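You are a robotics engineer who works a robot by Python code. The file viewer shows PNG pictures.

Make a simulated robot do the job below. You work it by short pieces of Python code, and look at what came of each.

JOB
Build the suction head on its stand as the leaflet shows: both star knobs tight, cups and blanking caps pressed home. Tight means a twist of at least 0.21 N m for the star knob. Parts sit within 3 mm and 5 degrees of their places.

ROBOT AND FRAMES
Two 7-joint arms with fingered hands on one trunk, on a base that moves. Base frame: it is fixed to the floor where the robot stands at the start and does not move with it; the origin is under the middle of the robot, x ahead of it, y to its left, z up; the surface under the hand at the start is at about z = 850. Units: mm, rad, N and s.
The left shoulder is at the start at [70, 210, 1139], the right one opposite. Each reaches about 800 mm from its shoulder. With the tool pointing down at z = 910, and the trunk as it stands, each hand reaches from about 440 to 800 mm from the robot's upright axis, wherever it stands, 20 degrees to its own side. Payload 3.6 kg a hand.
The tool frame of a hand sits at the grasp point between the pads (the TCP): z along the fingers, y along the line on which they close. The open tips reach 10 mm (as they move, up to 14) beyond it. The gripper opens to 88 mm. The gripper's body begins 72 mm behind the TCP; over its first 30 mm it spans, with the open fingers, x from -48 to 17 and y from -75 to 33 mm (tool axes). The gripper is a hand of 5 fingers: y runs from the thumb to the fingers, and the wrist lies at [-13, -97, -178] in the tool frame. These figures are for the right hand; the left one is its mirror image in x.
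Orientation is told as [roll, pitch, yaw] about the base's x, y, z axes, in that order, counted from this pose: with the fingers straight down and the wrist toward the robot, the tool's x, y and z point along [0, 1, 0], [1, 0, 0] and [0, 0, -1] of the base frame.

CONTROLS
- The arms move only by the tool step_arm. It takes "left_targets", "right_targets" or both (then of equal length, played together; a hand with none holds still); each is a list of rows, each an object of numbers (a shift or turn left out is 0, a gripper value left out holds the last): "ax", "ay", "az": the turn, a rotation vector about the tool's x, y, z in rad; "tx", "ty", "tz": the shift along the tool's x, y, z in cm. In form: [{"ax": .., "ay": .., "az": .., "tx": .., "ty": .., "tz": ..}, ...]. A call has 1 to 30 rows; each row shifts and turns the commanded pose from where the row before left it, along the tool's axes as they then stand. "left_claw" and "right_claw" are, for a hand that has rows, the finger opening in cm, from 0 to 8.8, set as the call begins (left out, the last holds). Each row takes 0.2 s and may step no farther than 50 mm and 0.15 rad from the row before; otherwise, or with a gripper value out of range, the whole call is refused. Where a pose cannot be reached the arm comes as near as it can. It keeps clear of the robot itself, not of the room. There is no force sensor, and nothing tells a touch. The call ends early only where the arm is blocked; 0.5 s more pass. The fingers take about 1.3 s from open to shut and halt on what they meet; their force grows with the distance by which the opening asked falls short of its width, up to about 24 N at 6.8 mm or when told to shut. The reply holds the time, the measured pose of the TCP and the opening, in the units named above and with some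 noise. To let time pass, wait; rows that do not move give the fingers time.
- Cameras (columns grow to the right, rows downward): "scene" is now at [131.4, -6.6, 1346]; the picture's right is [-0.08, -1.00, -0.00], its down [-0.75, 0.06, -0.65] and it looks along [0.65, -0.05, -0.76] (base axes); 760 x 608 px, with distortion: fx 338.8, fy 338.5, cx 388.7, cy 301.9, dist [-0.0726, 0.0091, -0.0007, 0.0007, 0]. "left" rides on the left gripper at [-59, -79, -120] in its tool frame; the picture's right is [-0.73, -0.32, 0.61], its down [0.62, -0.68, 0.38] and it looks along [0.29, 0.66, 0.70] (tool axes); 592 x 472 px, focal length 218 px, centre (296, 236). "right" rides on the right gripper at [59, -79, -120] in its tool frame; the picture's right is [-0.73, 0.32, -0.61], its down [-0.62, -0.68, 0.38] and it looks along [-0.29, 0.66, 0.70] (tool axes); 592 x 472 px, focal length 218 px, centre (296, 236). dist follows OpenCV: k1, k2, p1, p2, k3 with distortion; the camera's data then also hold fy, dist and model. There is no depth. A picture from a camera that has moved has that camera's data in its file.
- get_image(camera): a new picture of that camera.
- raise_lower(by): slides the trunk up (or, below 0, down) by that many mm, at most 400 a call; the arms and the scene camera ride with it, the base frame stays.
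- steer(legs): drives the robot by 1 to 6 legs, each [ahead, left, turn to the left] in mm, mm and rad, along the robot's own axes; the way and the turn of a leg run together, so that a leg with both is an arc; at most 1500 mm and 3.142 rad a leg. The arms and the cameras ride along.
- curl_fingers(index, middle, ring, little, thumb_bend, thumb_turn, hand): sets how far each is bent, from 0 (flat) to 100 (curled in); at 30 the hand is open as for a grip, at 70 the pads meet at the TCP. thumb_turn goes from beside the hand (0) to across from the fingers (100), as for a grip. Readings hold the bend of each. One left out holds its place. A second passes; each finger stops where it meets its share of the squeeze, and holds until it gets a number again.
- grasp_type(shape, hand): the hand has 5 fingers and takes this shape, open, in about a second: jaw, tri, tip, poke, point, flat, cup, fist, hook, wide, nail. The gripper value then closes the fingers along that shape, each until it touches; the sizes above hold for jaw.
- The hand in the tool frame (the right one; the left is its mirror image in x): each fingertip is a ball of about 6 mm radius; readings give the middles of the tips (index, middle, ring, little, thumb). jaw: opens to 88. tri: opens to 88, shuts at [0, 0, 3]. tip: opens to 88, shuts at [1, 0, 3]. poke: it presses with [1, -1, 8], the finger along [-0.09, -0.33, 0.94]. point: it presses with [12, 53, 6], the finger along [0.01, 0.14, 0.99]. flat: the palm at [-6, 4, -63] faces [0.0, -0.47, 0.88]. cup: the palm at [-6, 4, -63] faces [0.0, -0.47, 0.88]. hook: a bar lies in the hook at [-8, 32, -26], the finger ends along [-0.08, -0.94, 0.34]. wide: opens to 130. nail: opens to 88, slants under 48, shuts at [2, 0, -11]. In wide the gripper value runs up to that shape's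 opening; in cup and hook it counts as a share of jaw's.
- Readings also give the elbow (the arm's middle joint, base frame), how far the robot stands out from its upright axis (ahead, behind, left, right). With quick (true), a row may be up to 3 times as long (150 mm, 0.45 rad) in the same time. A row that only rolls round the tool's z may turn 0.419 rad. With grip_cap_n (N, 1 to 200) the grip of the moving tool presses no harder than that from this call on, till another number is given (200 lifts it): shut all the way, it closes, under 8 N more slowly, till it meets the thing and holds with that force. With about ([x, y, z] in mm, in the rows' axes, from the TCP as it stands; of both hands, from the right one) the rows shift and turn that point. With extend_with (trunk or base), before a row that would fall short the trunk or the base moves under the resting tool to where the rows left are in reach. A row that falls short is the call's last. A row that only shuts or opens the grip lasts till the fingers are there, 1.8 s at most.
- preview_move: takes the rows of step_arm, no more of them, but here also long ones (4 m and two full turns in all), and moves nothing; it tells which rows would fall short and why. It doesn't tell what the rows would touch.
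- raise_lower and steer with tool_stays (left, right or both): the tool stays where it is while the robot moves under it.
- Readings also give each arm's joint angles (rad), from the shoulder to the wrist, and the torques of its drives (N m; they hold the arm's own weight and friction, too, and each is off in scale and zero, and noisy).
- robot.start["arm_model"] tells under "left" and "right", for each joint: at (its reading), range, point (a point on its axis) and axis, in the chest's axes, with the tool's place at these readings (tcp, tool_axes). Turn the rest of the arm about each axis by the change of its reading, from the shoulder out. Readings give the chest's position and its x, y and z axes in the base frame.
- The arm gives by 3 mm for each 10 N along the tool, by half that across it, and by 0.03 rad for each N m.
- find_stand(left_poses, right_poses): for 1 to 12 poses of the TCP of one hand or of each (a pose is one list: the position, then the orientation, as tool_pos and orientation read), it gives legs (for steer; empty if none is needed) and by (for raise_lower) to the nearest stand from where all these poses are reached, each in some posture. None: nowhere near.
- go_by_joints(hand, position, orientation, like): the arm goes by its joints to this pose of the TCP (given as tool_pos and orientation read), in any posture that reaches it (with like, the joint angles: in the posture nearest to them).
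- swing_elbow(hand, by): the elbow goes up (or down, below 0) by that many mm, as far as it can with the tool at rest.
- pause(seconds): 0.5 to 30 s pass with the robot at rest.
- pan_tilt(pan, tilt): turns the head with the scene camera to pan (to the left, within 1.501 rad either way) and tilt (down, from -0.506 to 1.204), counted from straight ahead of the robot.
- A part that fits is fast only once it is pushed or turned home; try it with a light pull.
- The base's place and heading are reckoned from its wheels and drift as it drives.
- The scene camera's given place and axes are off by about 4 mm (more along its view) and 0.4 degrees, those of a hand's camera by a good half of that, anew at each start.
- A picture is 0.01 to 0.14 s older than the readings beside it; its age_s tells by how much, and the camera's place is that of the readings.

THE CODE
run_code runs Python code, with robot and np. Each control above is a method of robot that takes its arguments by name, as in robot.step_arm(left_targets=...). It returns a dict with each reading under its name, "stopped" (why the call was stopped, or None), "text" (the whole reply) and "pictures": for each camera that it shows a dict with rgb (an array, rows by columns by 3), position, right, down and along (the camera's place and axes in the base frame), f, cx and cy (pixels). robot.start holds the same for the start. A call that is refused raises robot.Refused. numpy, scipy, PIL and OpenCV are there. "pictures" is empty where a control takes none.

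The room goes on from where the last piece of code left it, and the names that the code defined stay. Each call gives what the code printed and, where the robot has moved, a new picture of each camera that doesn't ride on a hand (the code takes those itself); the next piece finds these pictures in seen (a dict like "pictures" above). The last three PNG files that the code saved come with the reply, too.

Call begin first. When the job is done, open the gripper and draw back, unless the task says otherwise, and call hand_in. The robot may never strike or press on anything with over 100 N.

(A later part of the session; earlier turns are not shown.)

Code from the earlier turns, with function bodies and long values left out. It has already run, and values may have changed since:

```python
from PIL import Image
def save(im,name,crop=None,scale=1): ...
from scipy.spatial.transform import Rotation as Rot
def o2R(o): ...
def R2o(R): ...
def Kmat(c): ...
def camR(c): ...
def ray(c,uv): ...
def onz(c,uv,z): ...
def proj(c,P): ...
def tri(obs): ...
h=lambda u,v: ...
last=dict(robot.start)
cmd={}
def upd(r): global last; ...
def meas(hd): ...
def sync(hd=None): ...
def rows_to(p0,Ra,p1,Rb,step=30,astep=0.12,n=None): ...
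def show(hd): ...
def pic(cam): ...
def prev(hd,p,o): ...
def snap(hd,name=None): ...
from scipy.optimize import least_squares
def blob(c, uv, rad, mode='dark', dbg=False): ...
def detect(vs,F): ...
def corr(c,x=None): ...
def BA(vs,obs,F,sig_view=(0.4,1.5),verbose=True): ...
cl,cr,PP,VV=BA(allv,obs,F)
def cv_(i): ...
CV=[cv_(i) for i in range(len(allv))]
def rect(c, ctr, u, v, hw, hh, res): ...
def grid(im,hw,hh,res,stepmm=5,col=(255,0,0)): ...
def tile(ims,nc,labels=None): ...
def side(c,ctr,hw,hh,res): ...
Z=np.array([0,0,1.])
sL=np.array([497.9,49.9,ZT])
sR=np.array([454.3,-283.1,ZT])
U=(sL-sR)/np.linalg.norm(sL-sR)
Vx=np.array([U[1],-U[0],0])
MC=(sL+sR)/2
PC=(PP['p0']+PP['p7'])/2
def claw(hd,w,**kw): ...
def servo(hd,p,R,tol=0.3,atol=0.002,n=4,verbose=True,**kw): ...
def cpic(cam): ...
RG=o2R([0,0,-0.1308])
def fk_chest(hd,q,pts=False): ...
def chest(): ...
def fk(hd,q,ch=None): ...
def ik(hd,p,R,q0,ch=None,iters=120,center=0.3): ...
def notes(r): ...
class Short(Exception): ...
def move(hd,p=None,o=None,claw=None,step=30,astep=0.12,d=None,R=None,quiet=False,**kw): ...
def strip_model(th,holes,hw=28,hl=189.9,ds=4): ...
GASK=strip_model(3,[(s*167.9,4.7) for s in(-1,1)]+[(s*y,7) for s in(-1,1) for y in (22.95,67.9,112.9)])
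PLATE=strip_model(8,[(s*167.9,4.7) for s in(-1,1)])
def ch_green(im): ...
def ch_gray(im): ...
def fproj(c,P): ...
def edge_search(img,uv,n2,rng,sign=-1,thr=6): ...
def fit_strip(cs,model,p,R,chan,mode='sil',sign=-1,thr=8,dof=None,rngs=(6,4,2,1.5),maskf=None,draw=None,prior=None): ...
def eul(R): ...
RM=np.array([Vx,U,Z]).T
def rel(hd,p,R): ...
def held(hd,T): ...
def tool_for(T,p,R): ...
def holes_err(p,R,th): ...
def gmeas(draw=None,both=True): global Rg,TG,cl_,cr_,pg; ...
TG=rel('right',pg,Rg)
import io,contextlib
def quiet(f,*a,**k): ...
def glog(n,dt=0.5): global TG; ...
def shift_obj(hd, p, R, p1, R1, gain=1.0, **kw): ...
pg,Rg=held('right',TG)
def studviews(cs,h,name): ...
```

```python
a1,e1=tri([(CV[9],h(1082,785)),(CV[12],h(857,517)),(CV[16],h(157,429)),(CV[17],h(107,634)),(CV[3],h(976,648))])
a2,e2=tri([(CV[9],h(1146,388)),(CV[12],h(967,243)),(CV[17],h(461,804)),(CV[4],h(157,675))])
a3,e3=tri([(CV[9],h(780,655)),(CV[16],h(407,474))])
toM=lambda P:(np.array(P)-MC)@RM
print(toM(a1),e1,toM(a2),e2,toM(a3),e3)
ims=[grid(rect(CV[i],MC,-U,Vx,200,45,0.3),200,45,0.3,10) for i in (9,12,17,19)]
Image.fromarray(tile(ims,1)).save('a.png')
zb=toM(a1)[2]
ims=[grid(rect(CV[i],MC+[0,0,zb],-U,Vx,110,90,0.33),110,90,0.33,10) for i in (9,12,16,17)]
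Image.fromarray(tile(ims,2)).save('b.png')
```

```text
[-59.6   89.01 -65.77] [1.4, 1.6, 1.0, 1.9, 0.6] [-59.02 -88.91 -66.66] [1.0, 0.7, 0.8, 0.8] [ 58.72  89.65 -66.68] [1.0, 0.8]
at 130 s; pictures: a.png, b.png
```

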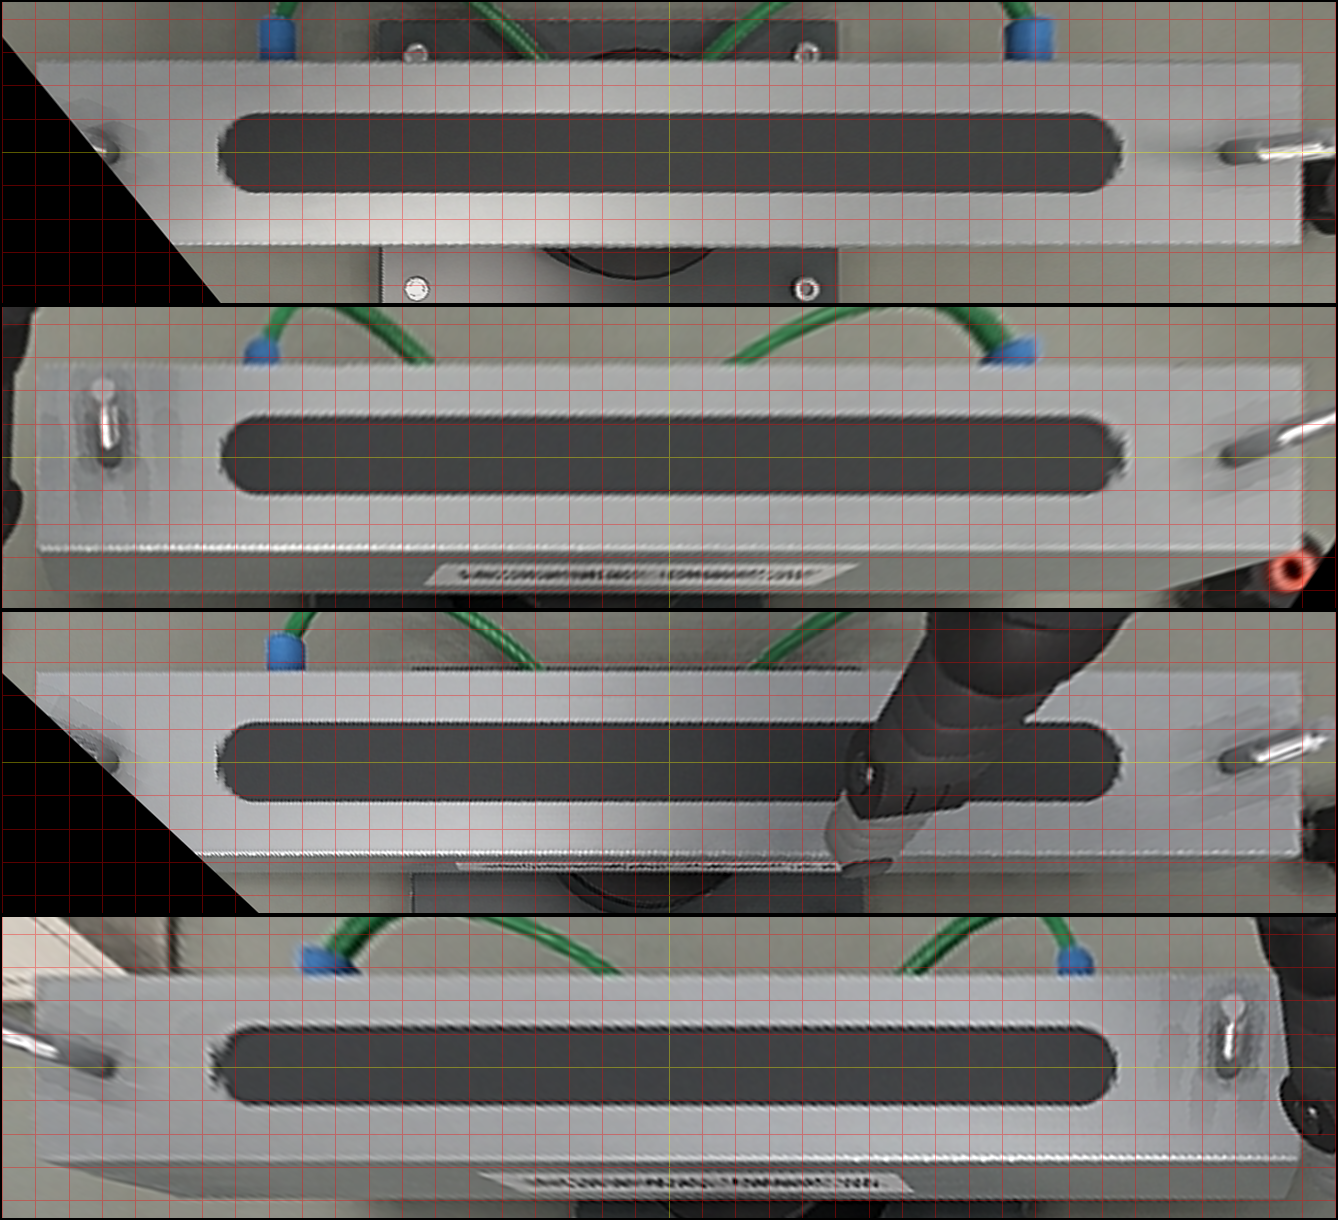

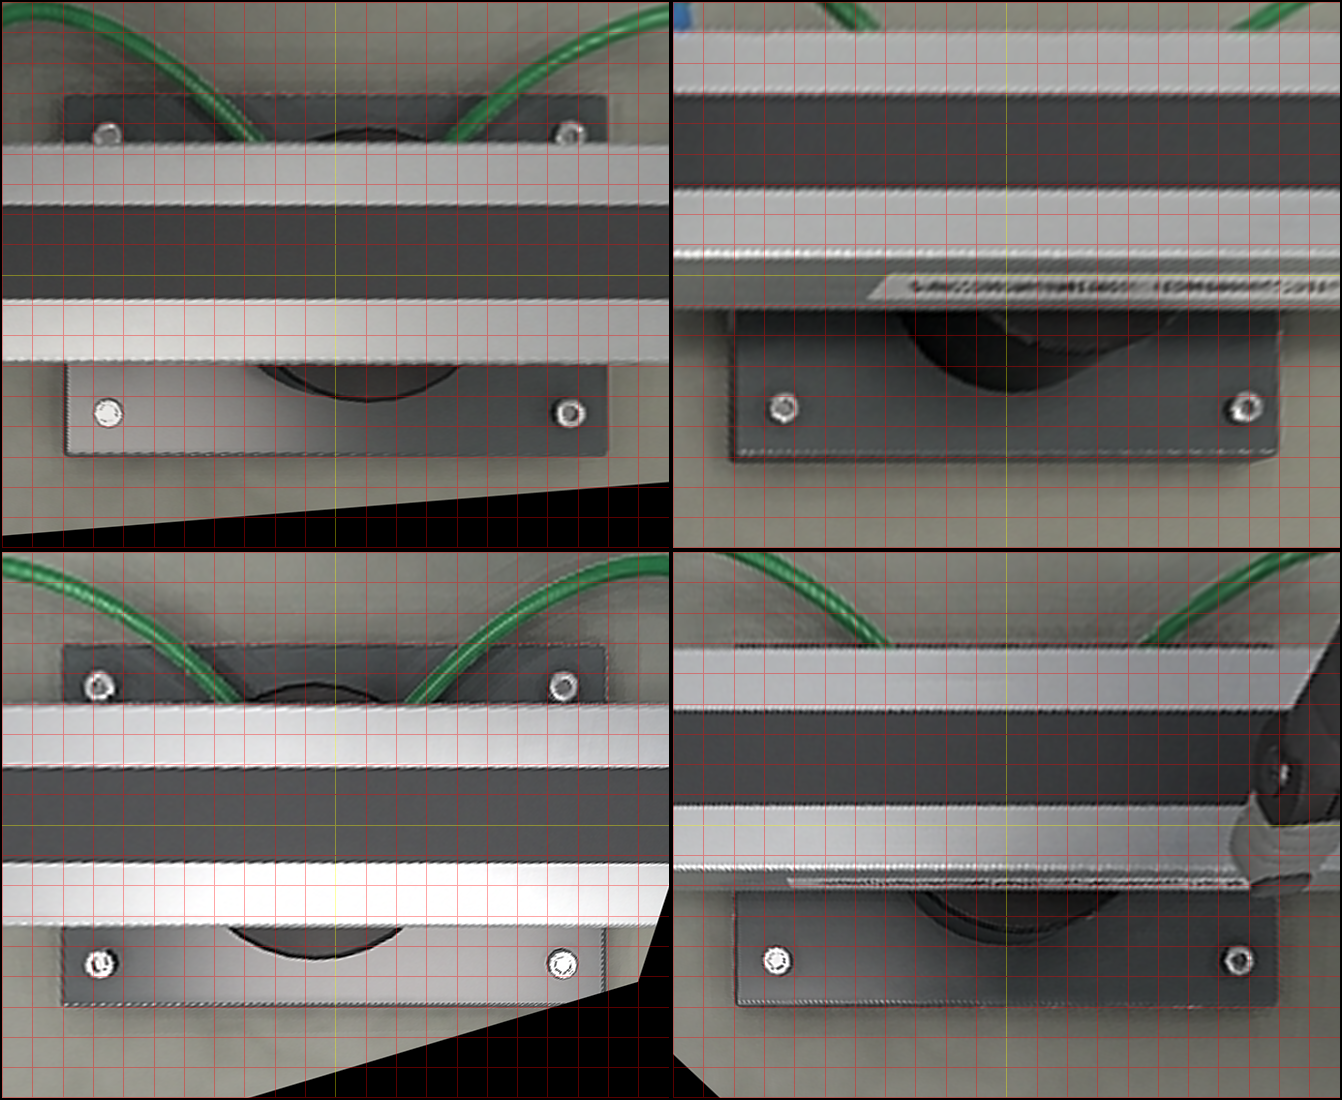

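```python
def ch_red(im): im=im.astype(np.float32); return im[...,0]-0.5*im[...,1]-0.5*im[...,2]
def ch_blue(im): im=im.astype(np.float32); return im[...,2]-im[...,0]
def disk(c,P,r,chan,sign=-1,thr=8,rngs=(4,2.5,1.5),R=np.eye(3),minfrac=0.6,arc=None,full=False,n=32):
    P=np.array(P,float); q=(P-c['position'])@camR(c)
    if q[2]<30: return None
    img=chan(c['rgb']); a=np.arange(n)*2*np.pi/n; N=np.stack([np.cos(a),np.sin(a),0*a],1)@R.T; T=np.cross(R[:,2],N)
    if arc is not None: keep=arc(N); N=N[keep];T=T[keep]
    dr=0
    for rng in rngs:
        Pw=P+N*(r+dr); uv=fproj(c,Pw); t2=fproj(c,Pw+T*0.1)-uv; t2/=np.linalg.norm(t2,axis=1)[:,None]
        n2=np.stack([t2[:,1],-t2[:,0]],1); n2*=np.sign(((fproj(c,Pw+N*0.1)-uv)*n2).sum(1))[:,None]
        off,ok,b=edge_search(img,uv,n2,rng,sign,thr)
        if ok.mean()<minfrac*0.7: return None
        qq=(uv+off[:,None]*n2)[ok]
        f=lambda x:np.concatenate([((fproj(c,P+R@[x[0],x[1],0]+N[ok]*(r+x[2]))-qq)*n2[ok]).sum(1),[x[2]*1.0]])
        s=least_squares(f,[0,0,dr],loss='cauchy',f_scale=0.4); P=P+R@[s.x[0],s.x[1],0]; dr=s.x[2]
    good=(np.abs(f([0,0,dr])[:-1])<0.6).sum()/len(N)
    if good<minfrac: return None
    return (fproj(c,P)[0],P,r+dr,good) if full else fproj(c,P)[0]
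fromM=lambda v:MC+RM@np.array(v,float)
LM={}
for nm,sx,sy in (('sFL',-1,1),('sFR',-1,-1),('sBL',1,1),('sBR',1,-1)): LM[nm]=[fromM([sx*46,sy*76.5,-62]),4.6,ch_gray,-1,20]
LM['kL']=[PP['kL'],8,ch_red,-1,15];LM['kR']=[PP['kR'],8,ch_red,-1,15]
LM['p0']=[PP['p0'],4.7,ch_gray,1,20];LM['p7']=[PP['p7'],4.7,ch_gray,1,20]
LM['cA']=[PP['cA'],4,ch_blue,1,10];LM['cB']=[PP['cB'],4,ch_blue,1,10]
for k,v in LM.items():
    o=[]
    for i,c in enumerate(CV):
        d=disk(c,*v,full=True,rngs=(2.5,1.5,1.5))
        if d is not None: o.append((c,d[0]))
    if len(o)>1:
        P,e=tri(o); o=[x for x,ee in zip(o,e) if ee<1.2]; P,e=tri(o); print(k,P,toM(P),P-v[0],e); v[0]=P
```

```text
sFL [440.98 -36.06 866.76] [-45.28  75.3  -60.44] [ 0.56 -1.28  1.56] [0.1, 0.2, 0.3, 0.2, 0.4, 0.3, 0.5, 0.4, 0.2, 0.3]
sFR [ 421.46 -184.67  866.72] [-45.34 -74.59 -60.48] [0.91 1.81 1.52] [0.0, 0.1, 0.4, 0.1, 0.2, 0.6, 0.5, 0.2, 0.5, 0.2]
sBL [530.28 -47.61 866.57] [ 44.76  75.44 -60.63] [-1.36 -0.89  1.37] [0.3, 0.2, 0.4, 0.1, 0.1, 0.3]
sBR [ 510.77 -196.32  866.79] [ 44.72 -74.54 -60.41] [-1.01  2.11  1.59] [0.0, 0.2, 0.2, 0.1, 0.0, 0.1]
kL [429.27 167.6  873.83] [-83.33 275.72 -53.37] [ 0.05 -0.05 -0.27] [0.1, 0.0, 0.2, 0.1, 0.8, 0.1, 0.1]
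kR [ 431.94 -394.17  873.52] [  -7.75 -280.95  -53.68] [ 0.04 -0.06 -0.1 ] [0.1, 0.1, 0.0, 0.1, 0.1, 0.2, 0.5, 0.1]
p0 [765.11 -25.1  877.19] [274.68 128.25 -50.01] [ 0.1   0.01 -0.04] [0.1, 0.1, 0.0, 0.1, 0.1, 0.1, 0.0, 0.1, 0.0, 0.1, 0.0, 0.0]
p7 [ 721.2  -357.96  877.23] [ 274.36 -207.5   -49.97] [ 0.13 -0.08 -0.11] [0.0, 0.1, 0.1, 0.1, 0.1, 0.0, 0.1, 0.1, 0.0, 0.2, 0.1, 0.1, 0.1, 0.2]
cA [856.26  45.33 882.8 ] [355.92 209.91 -44.4 ] [0.24 0.02 0.09] [0.1, 0.1, 0.2, 0.2, 0.1, 0.2, 0.1, 0.1]
cB [ 799.63 -387.76  882.85] [ 356.   -226.87  -44.35] [-0.01 -0.08  0.19] [0.0, 0.1, 0.2, 0.2, 0.1, 0.1, 0.5, 0.2, 0.2]
at 130 s; pictures: none, as the robot has not moved
```

```python
def adj(c,x):
    Rc=camR(c); Rn=Rc@Rot.from_rotvec(x[3:6]/1000).as_matrix(); d=dict(c)
    d['position']=np.array(c['position'])+x[:3]; d['right'],d['down'],d['along']=Rn[:,0],Rn[:,1],Rn[:,2]; return d
def register(c,keys=None,sp=1.0,sr=2.0,verbose=True,extra=()):
    o=list(extra)
    for k,v in LM.items():
        if keys and k not in keys: continue
        d=disk(c,*v,rngs=(3,2,1.5))
        if d is not None: o.append((k,v[0],d))
    if not o: print('no landmarks'); return c
    P=np.array([x[1] for x in o]); uv=np.array([x[2] for x in o])
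    w=np.array([0.25 if x[0][0]=='s' else 0.15 for x in o])[:,None]
    f=lambda x:np.concatenate([((fproj(adj(c,x),P)-uv)/w).ravel(),x[:3]/sp,x[3:]/sr])
    s=least_squares(f,np.zeros(6),loss='soft_l1',f_scale=2)
    if verbose: print(' reg',c['cam'],[x[0] for x in o],'pre',np.linalg.norm(fproj(c,P)-uv,axis=1).round(1),'post',np.linalg.norm(fproj(adj(c,s.x),P)-uv,axis=1).round(1),s.x)
    d=adj(c,s.x); d['dx']=s.x; return d
def gmeas(model=None,chan=ch_green,**kw):
    global TG,pg,Rg,cr_,cl_,crr,clr
    model=model or GASK; th=model['th']
    cr_=cpic('right'); cl_=cpic('left'); p_,R_=held('right',TG)
    p1,R1=quiet(fit_strip,[cr_],model,p_,R_,chan,rngs=(8,6,4,2,1.5),**kw); TG=rel('right',p1,R1)
    crr=register(cr_); clr=register(cl_)
    p1,R1=quiet(fit_strip,[crr],model,p1,R1,chan,rngs=(3,2,1.5),**kw); print(' right',holes_err(p1,R1,th).ravel(),eul(R1))
    p2,R2=quiet(fit_strip,[clr],model,p1,R1,chan,**kw); print(' left ',holes_err(p2,R2,th).ravel(),eul(R2))
    pg,Rg=quiet(fit_strip,[crr,clr],model,p1,R1,chan,rngs=(3,2,1.5),**kw); print(' both ',holes_err(pg,Rg,th).ravel(),eul(Rg))
gmeas()
```

```text
reg right ['sFL', 'sFR', 'kR', 'p0', 'cA'] pre [3.  2.2 1.6 1.3 1.3] post [0.  0.1 0.  0.  0. ] [ 0.57 -1.26  0.9   0.1   1.56 -0.22]
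 reg left ['sFL', 'sFR', 'kL', 'kR', 'p7'] pre [1.  1.  0.5 0.8 0.9] post [0.3 0.2 0.  0.2 0.2] [-0.13 -0.2  -1.18  0.6   0.84  1.58]
 right [-0.57 -0.49 30.05  0.8  -0.33 38.88] [ -26.3   -1.4 -126.1]
 left  [-0.   -0.97 30.39  1.3  -0.81 39.1 ] [ -25.9   -0.2 -126.3]
 both  [-0.88 -0.71 30.76  0.71 -0.56 39.05] [ -24.7    5.4 -125.6]
at 130 s; pictures: none, as the robot has not moved
```

```python
def Rx_(a): return Rot.from_rotvec(Vx*a).as_matrix()
pg=pg+Vx*0.45
shift_obj('right',pg,Rg,MC+[0,0,36],Rx_(-0.018)@RM,step=2)
upd(robot.pause(seconds=1.0))
gmeas()
```

```text
right pos [ 475.4 -116.4  962.1] ori [-0.002, -0.013, -0.144] w 46.2 err [-1.33  0.11 -1.72] [-2.  1. -5.]
 reg right ['sFL', 'sFR', 'kR', 'p0', 'cA'] pre [1.1 0.9 0.9 0.6 0.5] post [0.1 0.3 0.1 0.2 0.1] [ 0.47 -0.36  0.51  1.   -0.67 -0.57]
 reg left ['sFL', 'sFR', 'kL', 'kR', 'p7'] pre [0.9 1.  0.5 0.8 0.9] post [0.2 0.2 0.  0.2 0.2] [-0.12 -0.23 -1.19  0.55  0.9   1.59]
 right [ 0.26 -0.17 29.19 -1.46 -0.05 36.08] [ -20.5   -6.8 -135.2]
 left  [ 0.77 -0.58 28.95 -0.92 -0.45 36.4 ] [ -22.2   -4.9 -135.1]
 both  [ 0.16 -0.29 29.41 -1.59 -0.17 36.47] [ -21.    -3.7 -135.3]
at 132 s; pictures: scene
```

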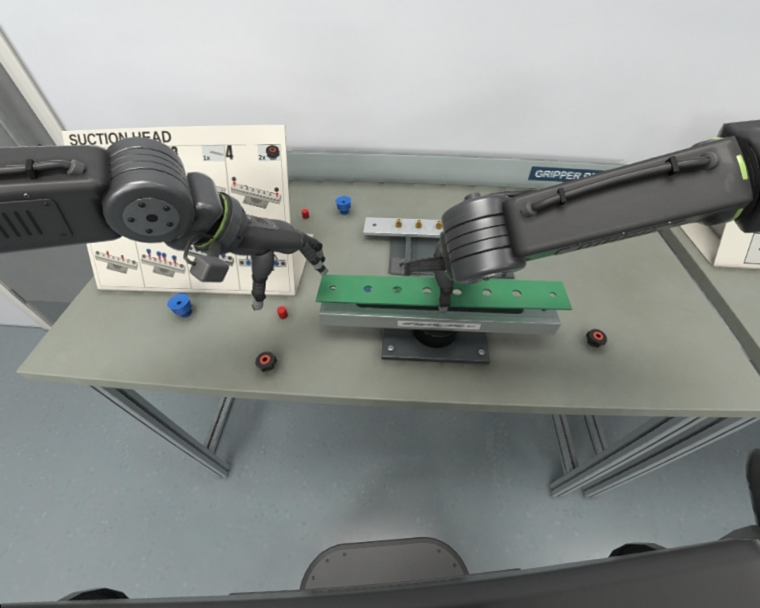

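```python
move('right',d=U*0.3+[0,0,-6],step=1.5)
upd(robot.pause(seconds=0.5))
gmeas(); studviews([clr,crr],27,'b.png')
```

```text
right pos [ 475.5 -116.1  956.6] ori [-0.002, -0.015, -0.144] w 46.2 err [-1.27  0.12 -1.22] [-2. -1. -5.]
 reg right ['sFL', 'sFR', 'kR', 'p0', 'cA'] pre [1.  0.9 0.4 0.5 0.8] post [0.1 0.3 0.1 0.1 0.1] [-0.25 -0.72 -0.3  -0.33 -1.73 -0.5 ]
 reg left ['sFL', 'sFR', 'kL', 'kR', 'p7'] pre [0.9 1.  0.5 0.8 0.9] post [0.2 0.2 0.  0.2 0.2] [-0.16 -0.25 -1.16  0.55  0.79  1.68]
 right [ 0.74  0.28 22.9  -1.13  0.42 30.63] [ -23.    -7.4 -135.6]
 left  [ 0.86 -0.1  23.62 -0.59  0.02 30.88] [ -21.6    0.6 -134.5]
 both  [ 0.53  0.03 23.37 -1.24  0.16 30.91] [ -22.5   -1.9 -135.4]
at 134 s; pictures: scene, b.png
```

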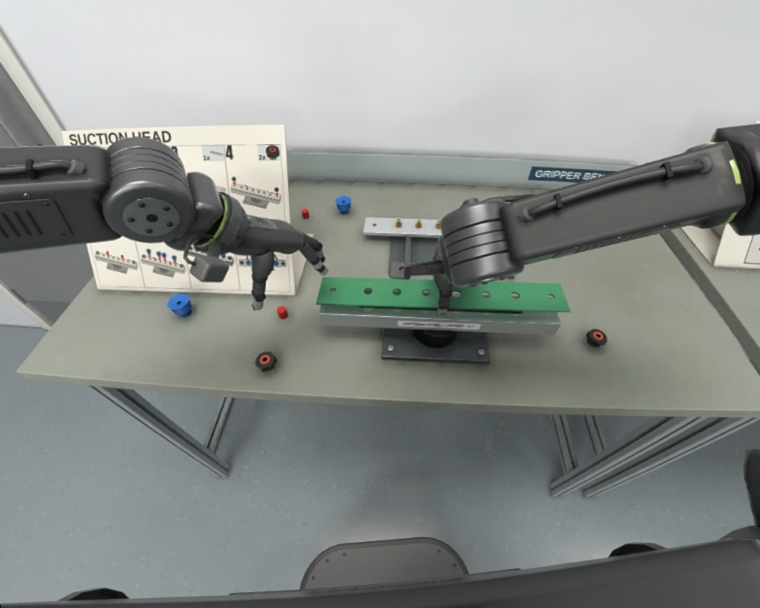

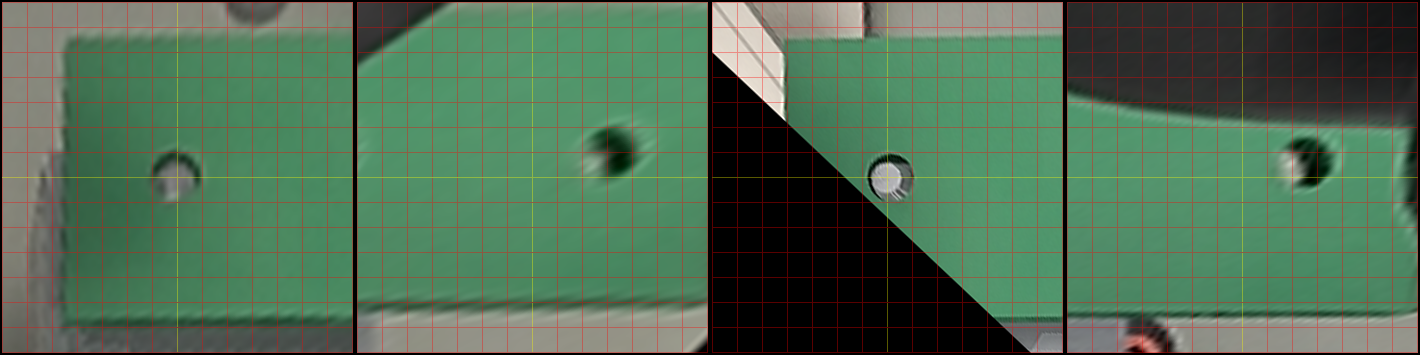

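```python
Rz_=lambda a: Rot.from_rotvec([0,0,a]).as_matrix()
move('right',d=Vx*0.2+[0,0,-2],R=Rz_(0.003)@cmd['right'][1],step=1)
gmeas()
move('right',d=[0,0,-6],step=1.5)
upd(robot.pause(seconds=0.5))
gmeas(); studviews([clr,crr],27,'b.png')
```

```text
right pos [ 476.  -116.4  954.6] ori [-0.004, -0.015, -0.138] w 46.4 err [-0.96 -0.16 -1.22] [-4. -0. -2.]
 reg right ['sFL', 'sFR', 'kR', 'p0', 'cA'] pre [1.4 1.4 1.  0.4 0.5] post [0.5 0.2 0.3 0.1 0.2] [-0.09 -0.73  1.02  0.57 -0.65 -0.93]
 reg left ['sFL', 'sFR', 'kL', 'kR', 'p7'] pre [0.9 1.1 0.5 0.9 0.9] post [0.2 0.2 0.1 0.1 0.1] [ 0.01 -0.27 -1.04  0.1   1.49  1.46]
 right [ 0.65  0.77 23.34 -1.02  0.84 27.32] [ -11.8   -3.7 -135.1]
 left  [ 0.94  0.16 24.01  0.12  0.21 26.82] [  -8.4    5.7 -132.7]
 both  [ 0.23  0.4  24.24 -0.89  0.45 27.08] [  -8.5    4.1 -133.6]
right pos [ 476.  -117.2  948.5] ori [-0.004, -0.015, -0.139] w 46.4 err [-0.96 -0.96 -1.32] [-4. -0. -3.]
 reg right ['sFL', 'sFR', 'p0'] pre [0.4 0.7 0.2] post [0.1 0.1 0. ] [-0.21 -0.18  0.35 -0.54  0.22  0.02]
 reg left ['sFL', 'sFR', 'kL', 'kR', 'p7'] pre [1.  1.1 0.5 0.8 0.9] post [0.3 0.2 0.  0.2 0.2] [-0.15 -0.24 -1.16  0.55  0.86  1.51]
 right [ 0.83  0.33 22.46 -0.23  0.45 15.13] [  21.8   -5.  -133.5]
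 left  [ 0.79 -0.07 23.54  0.65  0.09 14.77] [  26.1    5.8 -130.5]
 both  [-0.03  0.16 24.08 -0.2   0.32 15.03] [  27.     7.  -130.5]
at 136 s; pictures: scene, b.png
```

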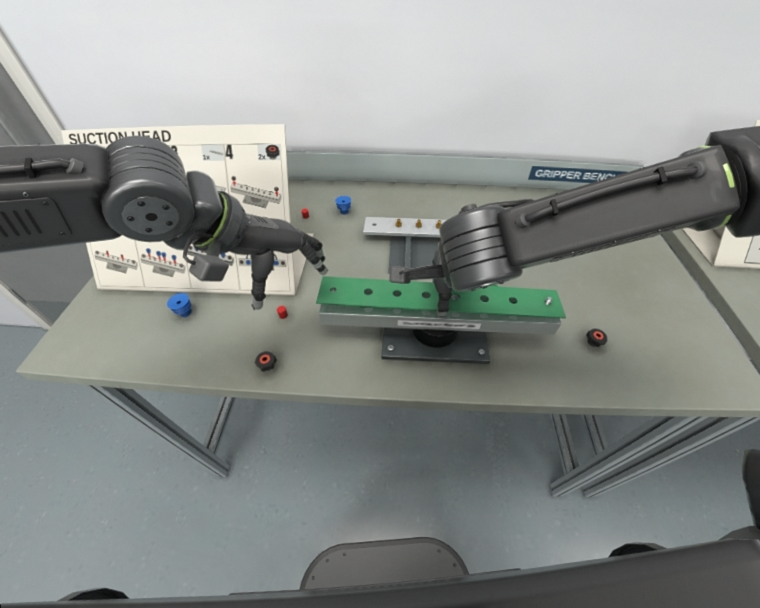

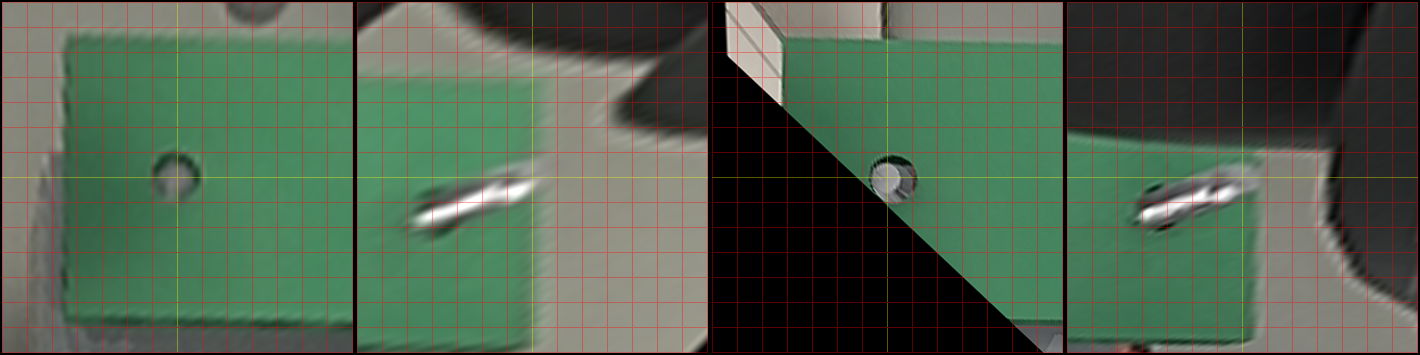

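```python
move('right',d=-Vx*0.7,R=Rz_(0.003)@cmd['right'][1],step=0.4)
upd(robot.pause(seconds=0.5))
gmeas(); studviews([clr,crr],27,'b.png')
```

```text
right pos [ 475.9 -116.5  948.6] ori [-0.004, -0.014, -0.133] w 46.4 err [-0.37 -0.35 -1.22] [-4.  1.  0.]
 reg right ['sFL', 'sFR', 'p0'] pre [1.2 1.4 0.3] post [0.  0.1 0. ] [ 0.77  0.08 -0.59  0.8  -0.29 -0.19]
 reg left ['sFL', 'sFR', 'kL', 'kR', 'p7'] pre [1.  1.1 0.5 0.8 0.9] post [0.2 0.2 0.  0.2 0.2] [-0.14 -0.23 -1.13  0.53  0.92  1.7 ]
 right [ 0.03  0.6  17.64 -1.22  0.66 20.21] [  -7.6   -4.  -133.9]
 left  [-0.09  0.22 18.89 -0.59  0.26 19.93] [  -3.1    8.4 -131.7]
 both  [-0.26  0.22 18.27 -1.07  0.27 20.01] [  -5.2    2.  -132.6]
at 138 s; pictures: scene, b.png
```

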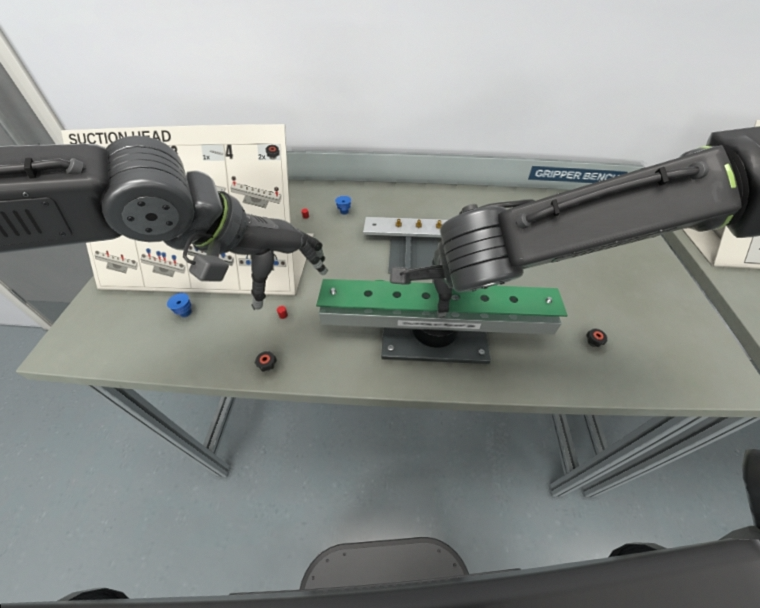

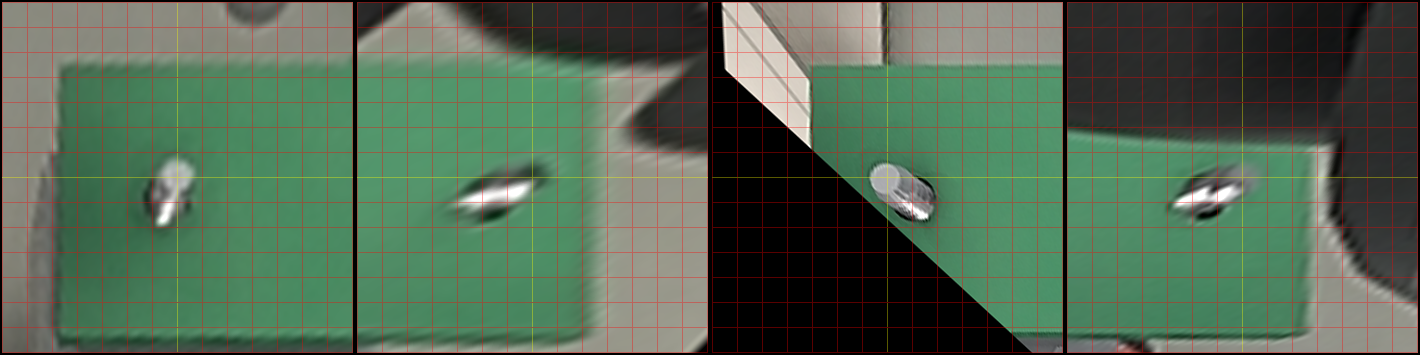

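```python
move('right',d=Vx*0.2+[0,0,-10],step=2)
gmeas()
move('right',d=[0,0,-6.5],step=1.5)
gmeas()
```

```text
right pos [ 476.  -116.9  938.5] ori [-0.004, -0.01, -0.131] w 46.4 err [-0.47 -0.72 -1.32] [-3.  5.  2.]
 reg right ['sFL', 'sFR', 'p0', 'cA'] pre [1.5 1.  0.6 0.6] post [0.1 0.1 0.  0. ] [ 0.44 -0.51  0.13  0.06  0.82  0.18]
 reg left ['sFL', 'sFR', 'kL', 'kR', 'p7'] pre [1.  1.1 0.5 0.9 0.9] post [0.2 0.2 0.  0.1 0.1] [-0.16 -0.26 -1.15  0.46  0.93  1.75]
 right [-1.12  0.36  9.84  0.7   0.41  8.58] [   3.8   -2.4 -124.8]
 left  [-2.15  0.37 12.35  1.12  0.45  8.43] [  11.7   18.1 -120.2]
 both  [-1.33  0.05 10.33  0.79  0.1   8.44] [   5.6    3.9 -123.9]
right pos [ 475.1 -116.6  931.3] ori [-0.004, -0.01, -0.131] w 46.3 err [-1.37 -0.42 -2.02] [-3.  5.  2.]
 reg right ['sFL', 'sFR', 'p0'] pre [1.5 1.3 0.4] post [0. 0. 0.] [ 0.87  0.21  0.01  0.21  0.03 -0.  ]
 reg left ['sFL', 'sFR', 'kL', 'kR', 'p7'] pre [0.9 1.1 0.6 0.8 0.9] post [0.2 0.2 0.  0.2 0.2] [-0.24 -0.23 -1.15  0.66  0.77  1.74]
 right [-0.82  0.37  1.62  0.88  0.42  3.21] [  -4.7    2.3 -125.1]
 left  [-1.26  0.25  3.09  0.91  0.3   3.63] [  -1.6   19.1 -123.8]
 both  [-1.54  0.27  3.06  0.8   0.32  3.17] [  -0.3   17.3 -123.2]
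at 141 s; pictures: scene
```

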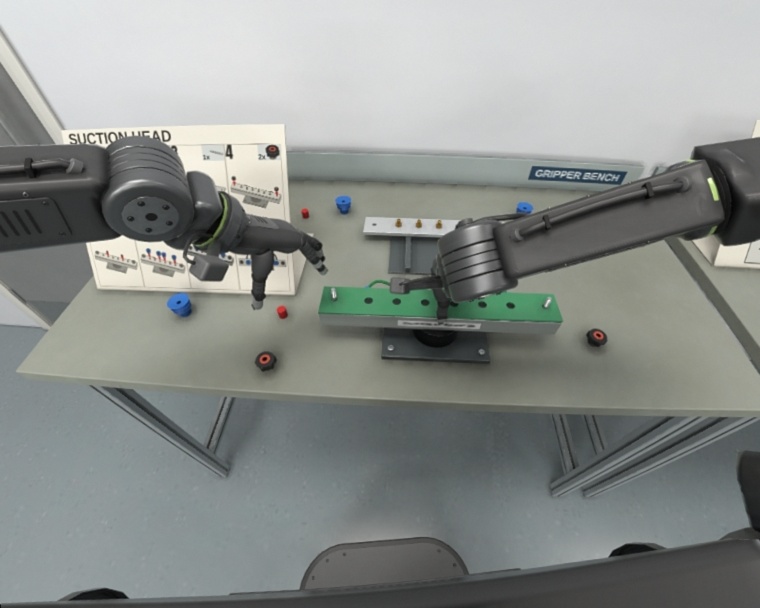

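```python
claw('right',72); upd(robot.pause(seconds=0.5))
move('right',d=[0,0,65],step=15)
upd(robot.pause(seconds=0.5))
crr=register(cpic('right')); clr=register(cpic('left'))
pg,Rg=fit_strip([crr,clr],GASK,MC+[0,0,3],RM,ch_green,draw='a.png'); print(holes_err(pg,Rg,3).ravel(),eul(Rg))
save(clr,'b.png',scale=2)
```

```text
right pos [ 475.  -116.1  995.9] ori [-0.005, -0.014, -0.131] w 72.8 err [-1.47  0.08 -2.42] [-5.  1.  2.]
 reg right ['sFL', 'sFR', 'kR', 'p0', 'cA'] pre [0.1 0.1 0.4 0.3 0.5] post [0.2 0.1 0.  0.1 0.1] [-0.14 -0.13 -0.1   0.93 -1.02 -0.36]
 reg left ['sFL', 'sFR', 'kL', 'kR', 'p7'] pre [0.9 1.1 0.5 0.9 0.9] post [0.2 0.2 0.  0.2 0.2] [-0.17 -0.27 -1.13  0.49  0.89  1.84]
fit n [332, 353] med 0.154
[-1.7   0.34  2.79  0.76  0.39  1.2 ] [   4.7   25.3 -122.7]
at 145 s; pictures: scene, a.png, b.png
```

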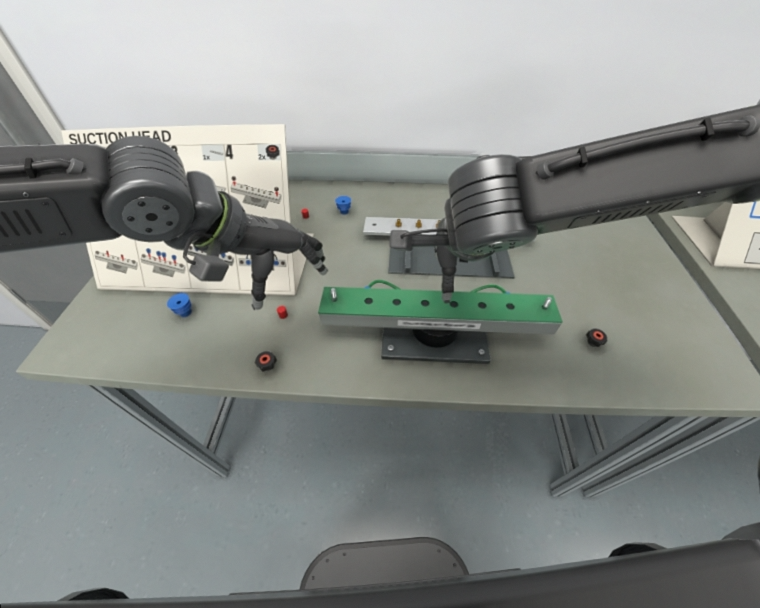

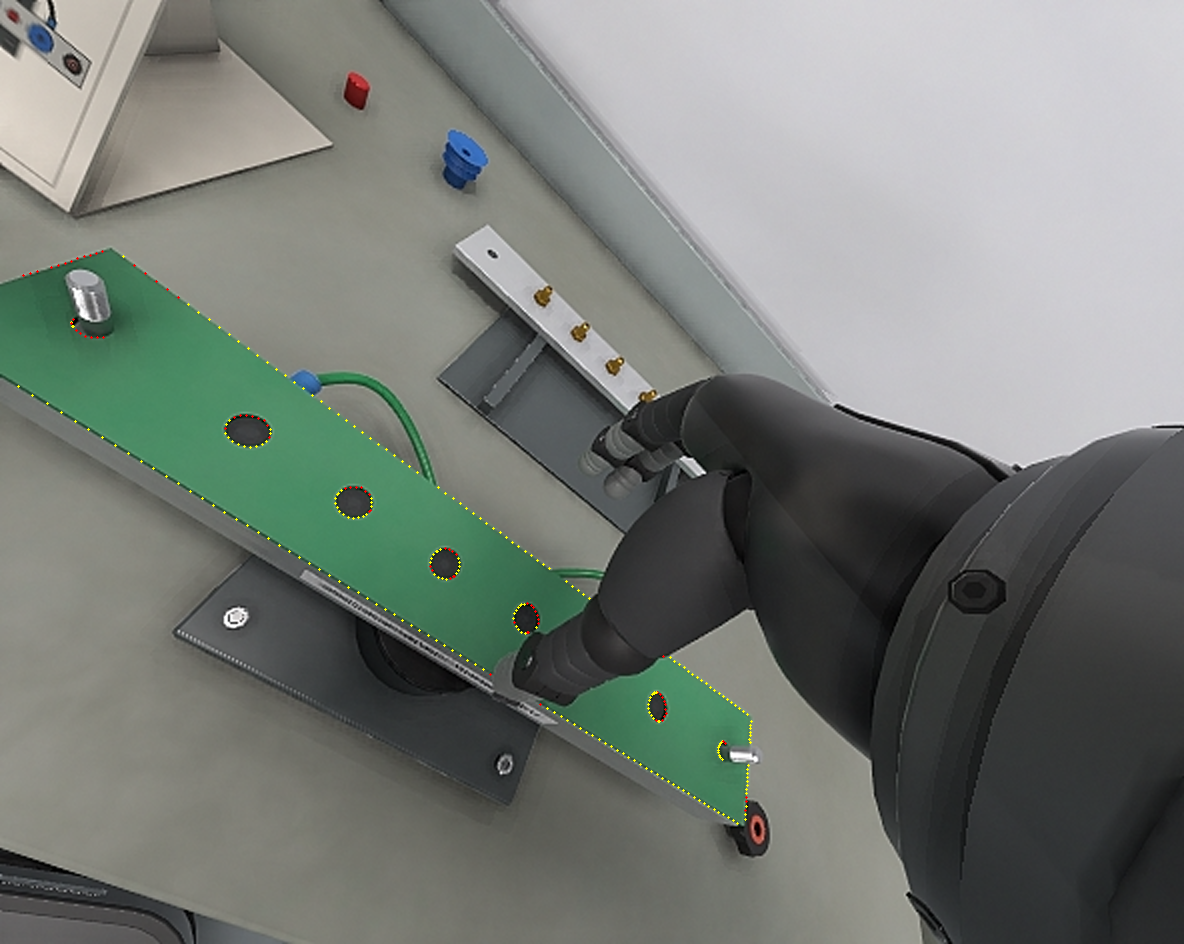

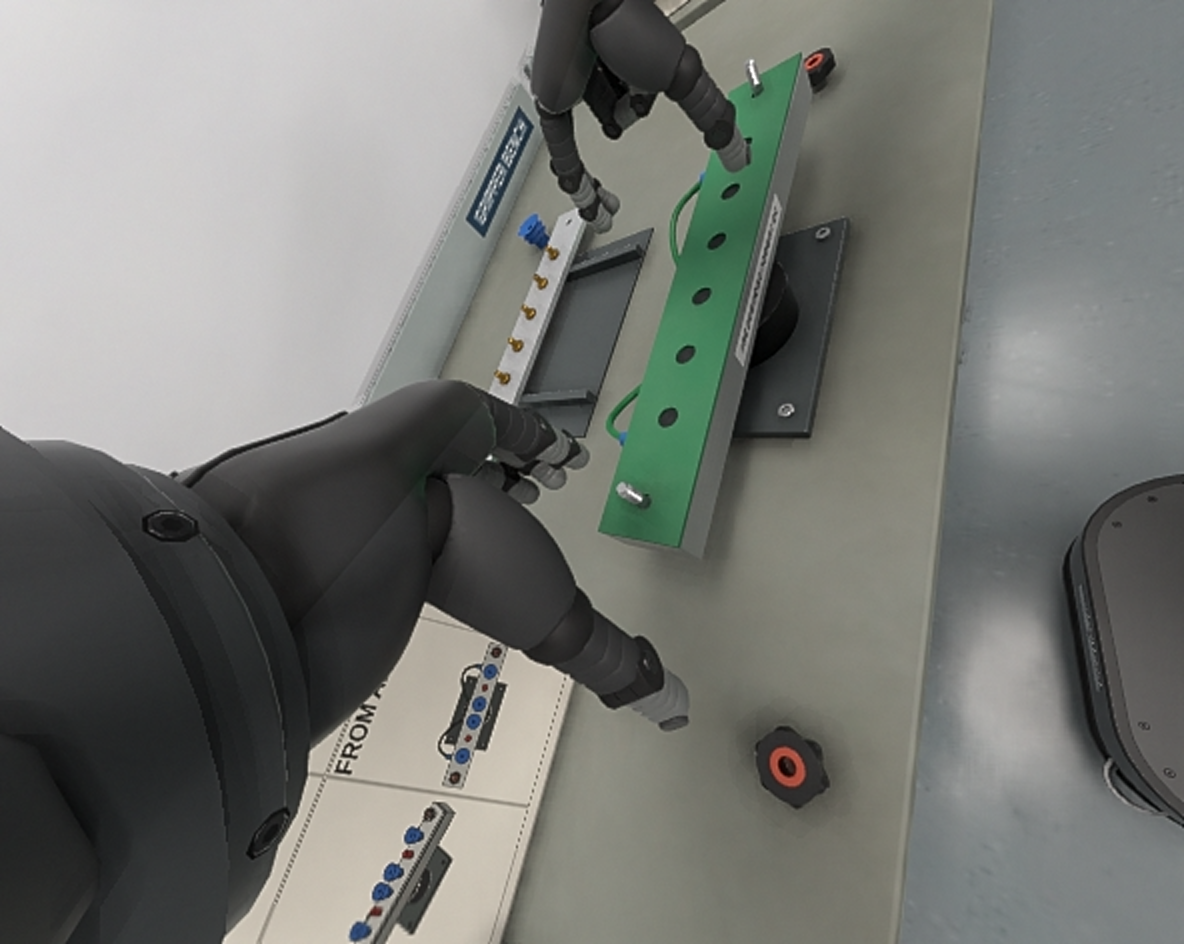

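```python
for y in (112.9,67.9,22.95,-22.95,-112.9):
    P=fromM([0,y,3]); o=[]
    for c in (crr,clr):
        uv=proj(c,P)[0]; q=(P-c['position'])@camR(c); b=blob(c,uv,7*c['f']/q[2]*np.linalg.norm(q)/q[2],'green')
        if b is not None: o.append((c,b[0]))
    if len(o)==2: X,e=tri(o); print(y,toM(X),e)
ims=[grid(rect(c,fromM([-28,0,-8]),-U,Z,200,25,0.3),200,25,0.3,10) for c in (crr,clr,CV[12],CV[19])]
Image.fromarray(tile(ims,1)).save('a.png')
ims=[grid(rect(c,fromM([0,189.9,-8]),Vx*-1,Z,40,25,0.12),40,25,0.12,5) for c in (clr,CV[13])]
Image.fromarray(tile(ims,2)).save('b.png')
```

```text
112.9 [ -1.27 113.39   4.76] [0.2, 0.1]
67.9 [-1.1  68.55  4.8 ] [0.1, 0.1]
22.95 [-0.94 23.75  4.91] [0.1, 0.0]
at 145 s; pictures: a.png, b.png
```

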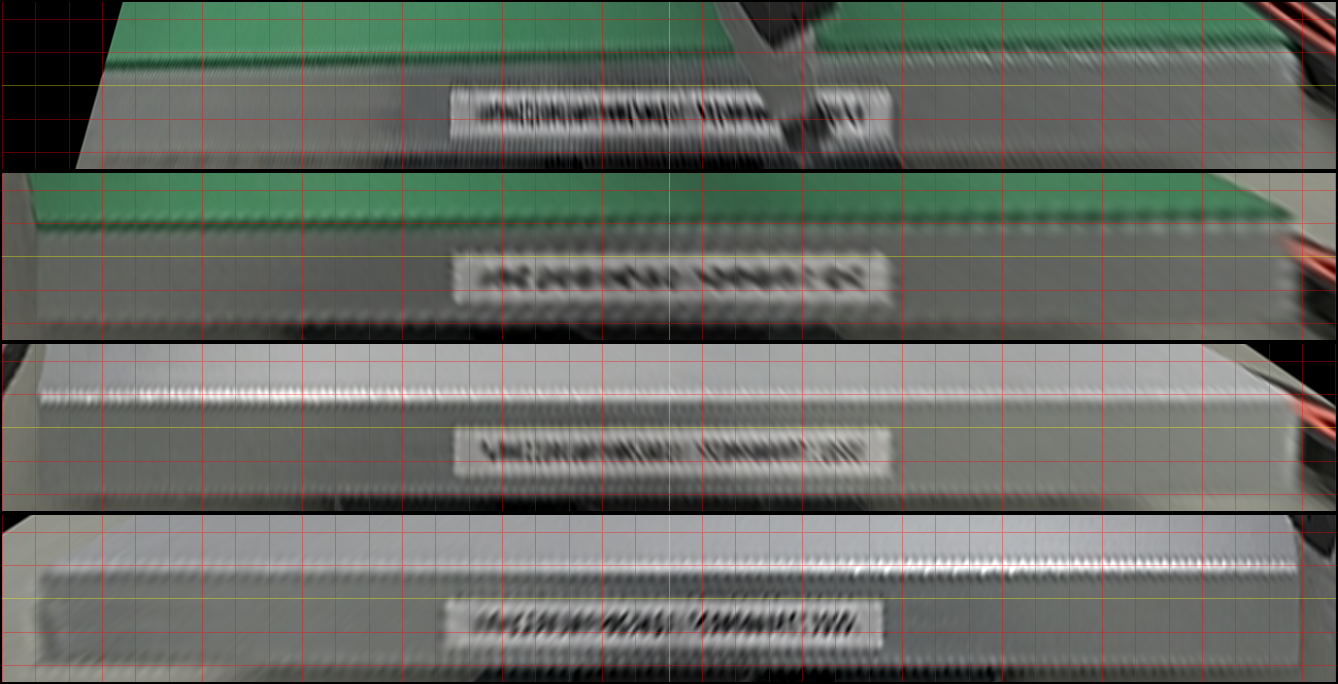

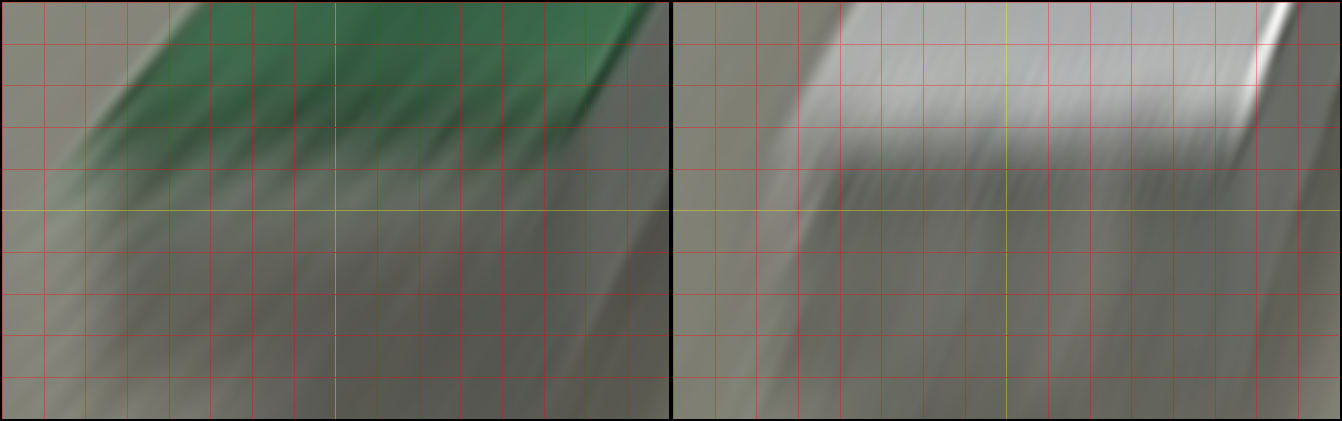

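```python
P=[];N=[]
for y in np.arange(-120,121,4):
    for sx in(-1,1): P.append([sx*12,y,0]);N.append([-sx,0,0])
for sy in(-1,1):
    for a in np.linspace(0.1,np.pi-0.1,20): P.append([12*np.cos(a),sy*(122.9+12*np.sin(a)),0]);N.append([-np.cos(a),-sy*np.sin(a),0])
SLOT=dict(P=np.array(P,float),N=np.array(N,float),th=0)
p_,R_=fit_strip([CV[i] for i in (3,4,8,9,12,16,17,19)],SLOT,MC,RM,ch_gray,mode='top',dof=[0,1,2,5]); print(toM(p_),eul(R_))
```

```text
fit n [101, 86, 129, 162, 162, 130, 142, 162] med 0.178
[-0.23  0.28  1.16] [   0.     0.  -130.6]
at 145 s; pictures: none, as the robot has not moved
```

```python
MC=fromM([-0.25,0.33,1.2]); YAW=-0.1305; RM=Rz_(YAW); Vx,U=RM[:,0],RM[:,1]; sL=MC+167.9*U; sR=MC-167.9*U; ZT=MC[2]; print(MC,sL,sR)
p_,R_=fit_strip([CV[15],CV[4],CV[3],CV[5]],PLATE,PC,RM,ch_gray,mode='top'); print(p_-PC,eul(R_))
move('right',[620,-165,1000],R=RG,claw=74)
move('right',[PC[0],PC[1],920],R=RG)
servo('right',[PC[0],PC[1],915],RG,n=1)
print(last['right_joint angles'])
c=cpic('right'); p_,R_=fit_strip([c],PLATE,PC,RM,ch_gray,mode='top',draw='a.png'); print(p_-PC,eul(R_)); print(rel('right',p_,R_)[0])
```

```text
[ 475.89 -116.24  928.4 ] [497.74  50.23 928.4 ] [ 454.05 -282.71  928.4 ]
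fit n [259, 283, 246, 217] med 0.096
[ 0.01 -0.13 -0.17] [   0.7   -5.1 -130.1]
right pos [ 620.8 -164.8  999.1] ori [-0.004, -0.001, -0.132] w 75.2 err [ 0.8  0.2 -0.9] [-4. -0. -1.]
right pos [ 743.2 -192.7  918.6] ori [-0.003, 0.002, -0.132] w 75.2 err [ 0.16 -1.21 -1.4 ] [-3.  2. -1.]
  servo 0 [-0.54  2.39  0.7 ] [-5.   0.7 -1.2]
[1.648, 0.319, -1.986, 0.792, 1.456, -0.827, 0.766]
fit n [248] med 0.08
[ 0.73  0.15 -0.41] [  -2.4    2.5 -131.1]
[-1.86  1.56 38.84]
at 149 s; pictures: scene, a.png
```

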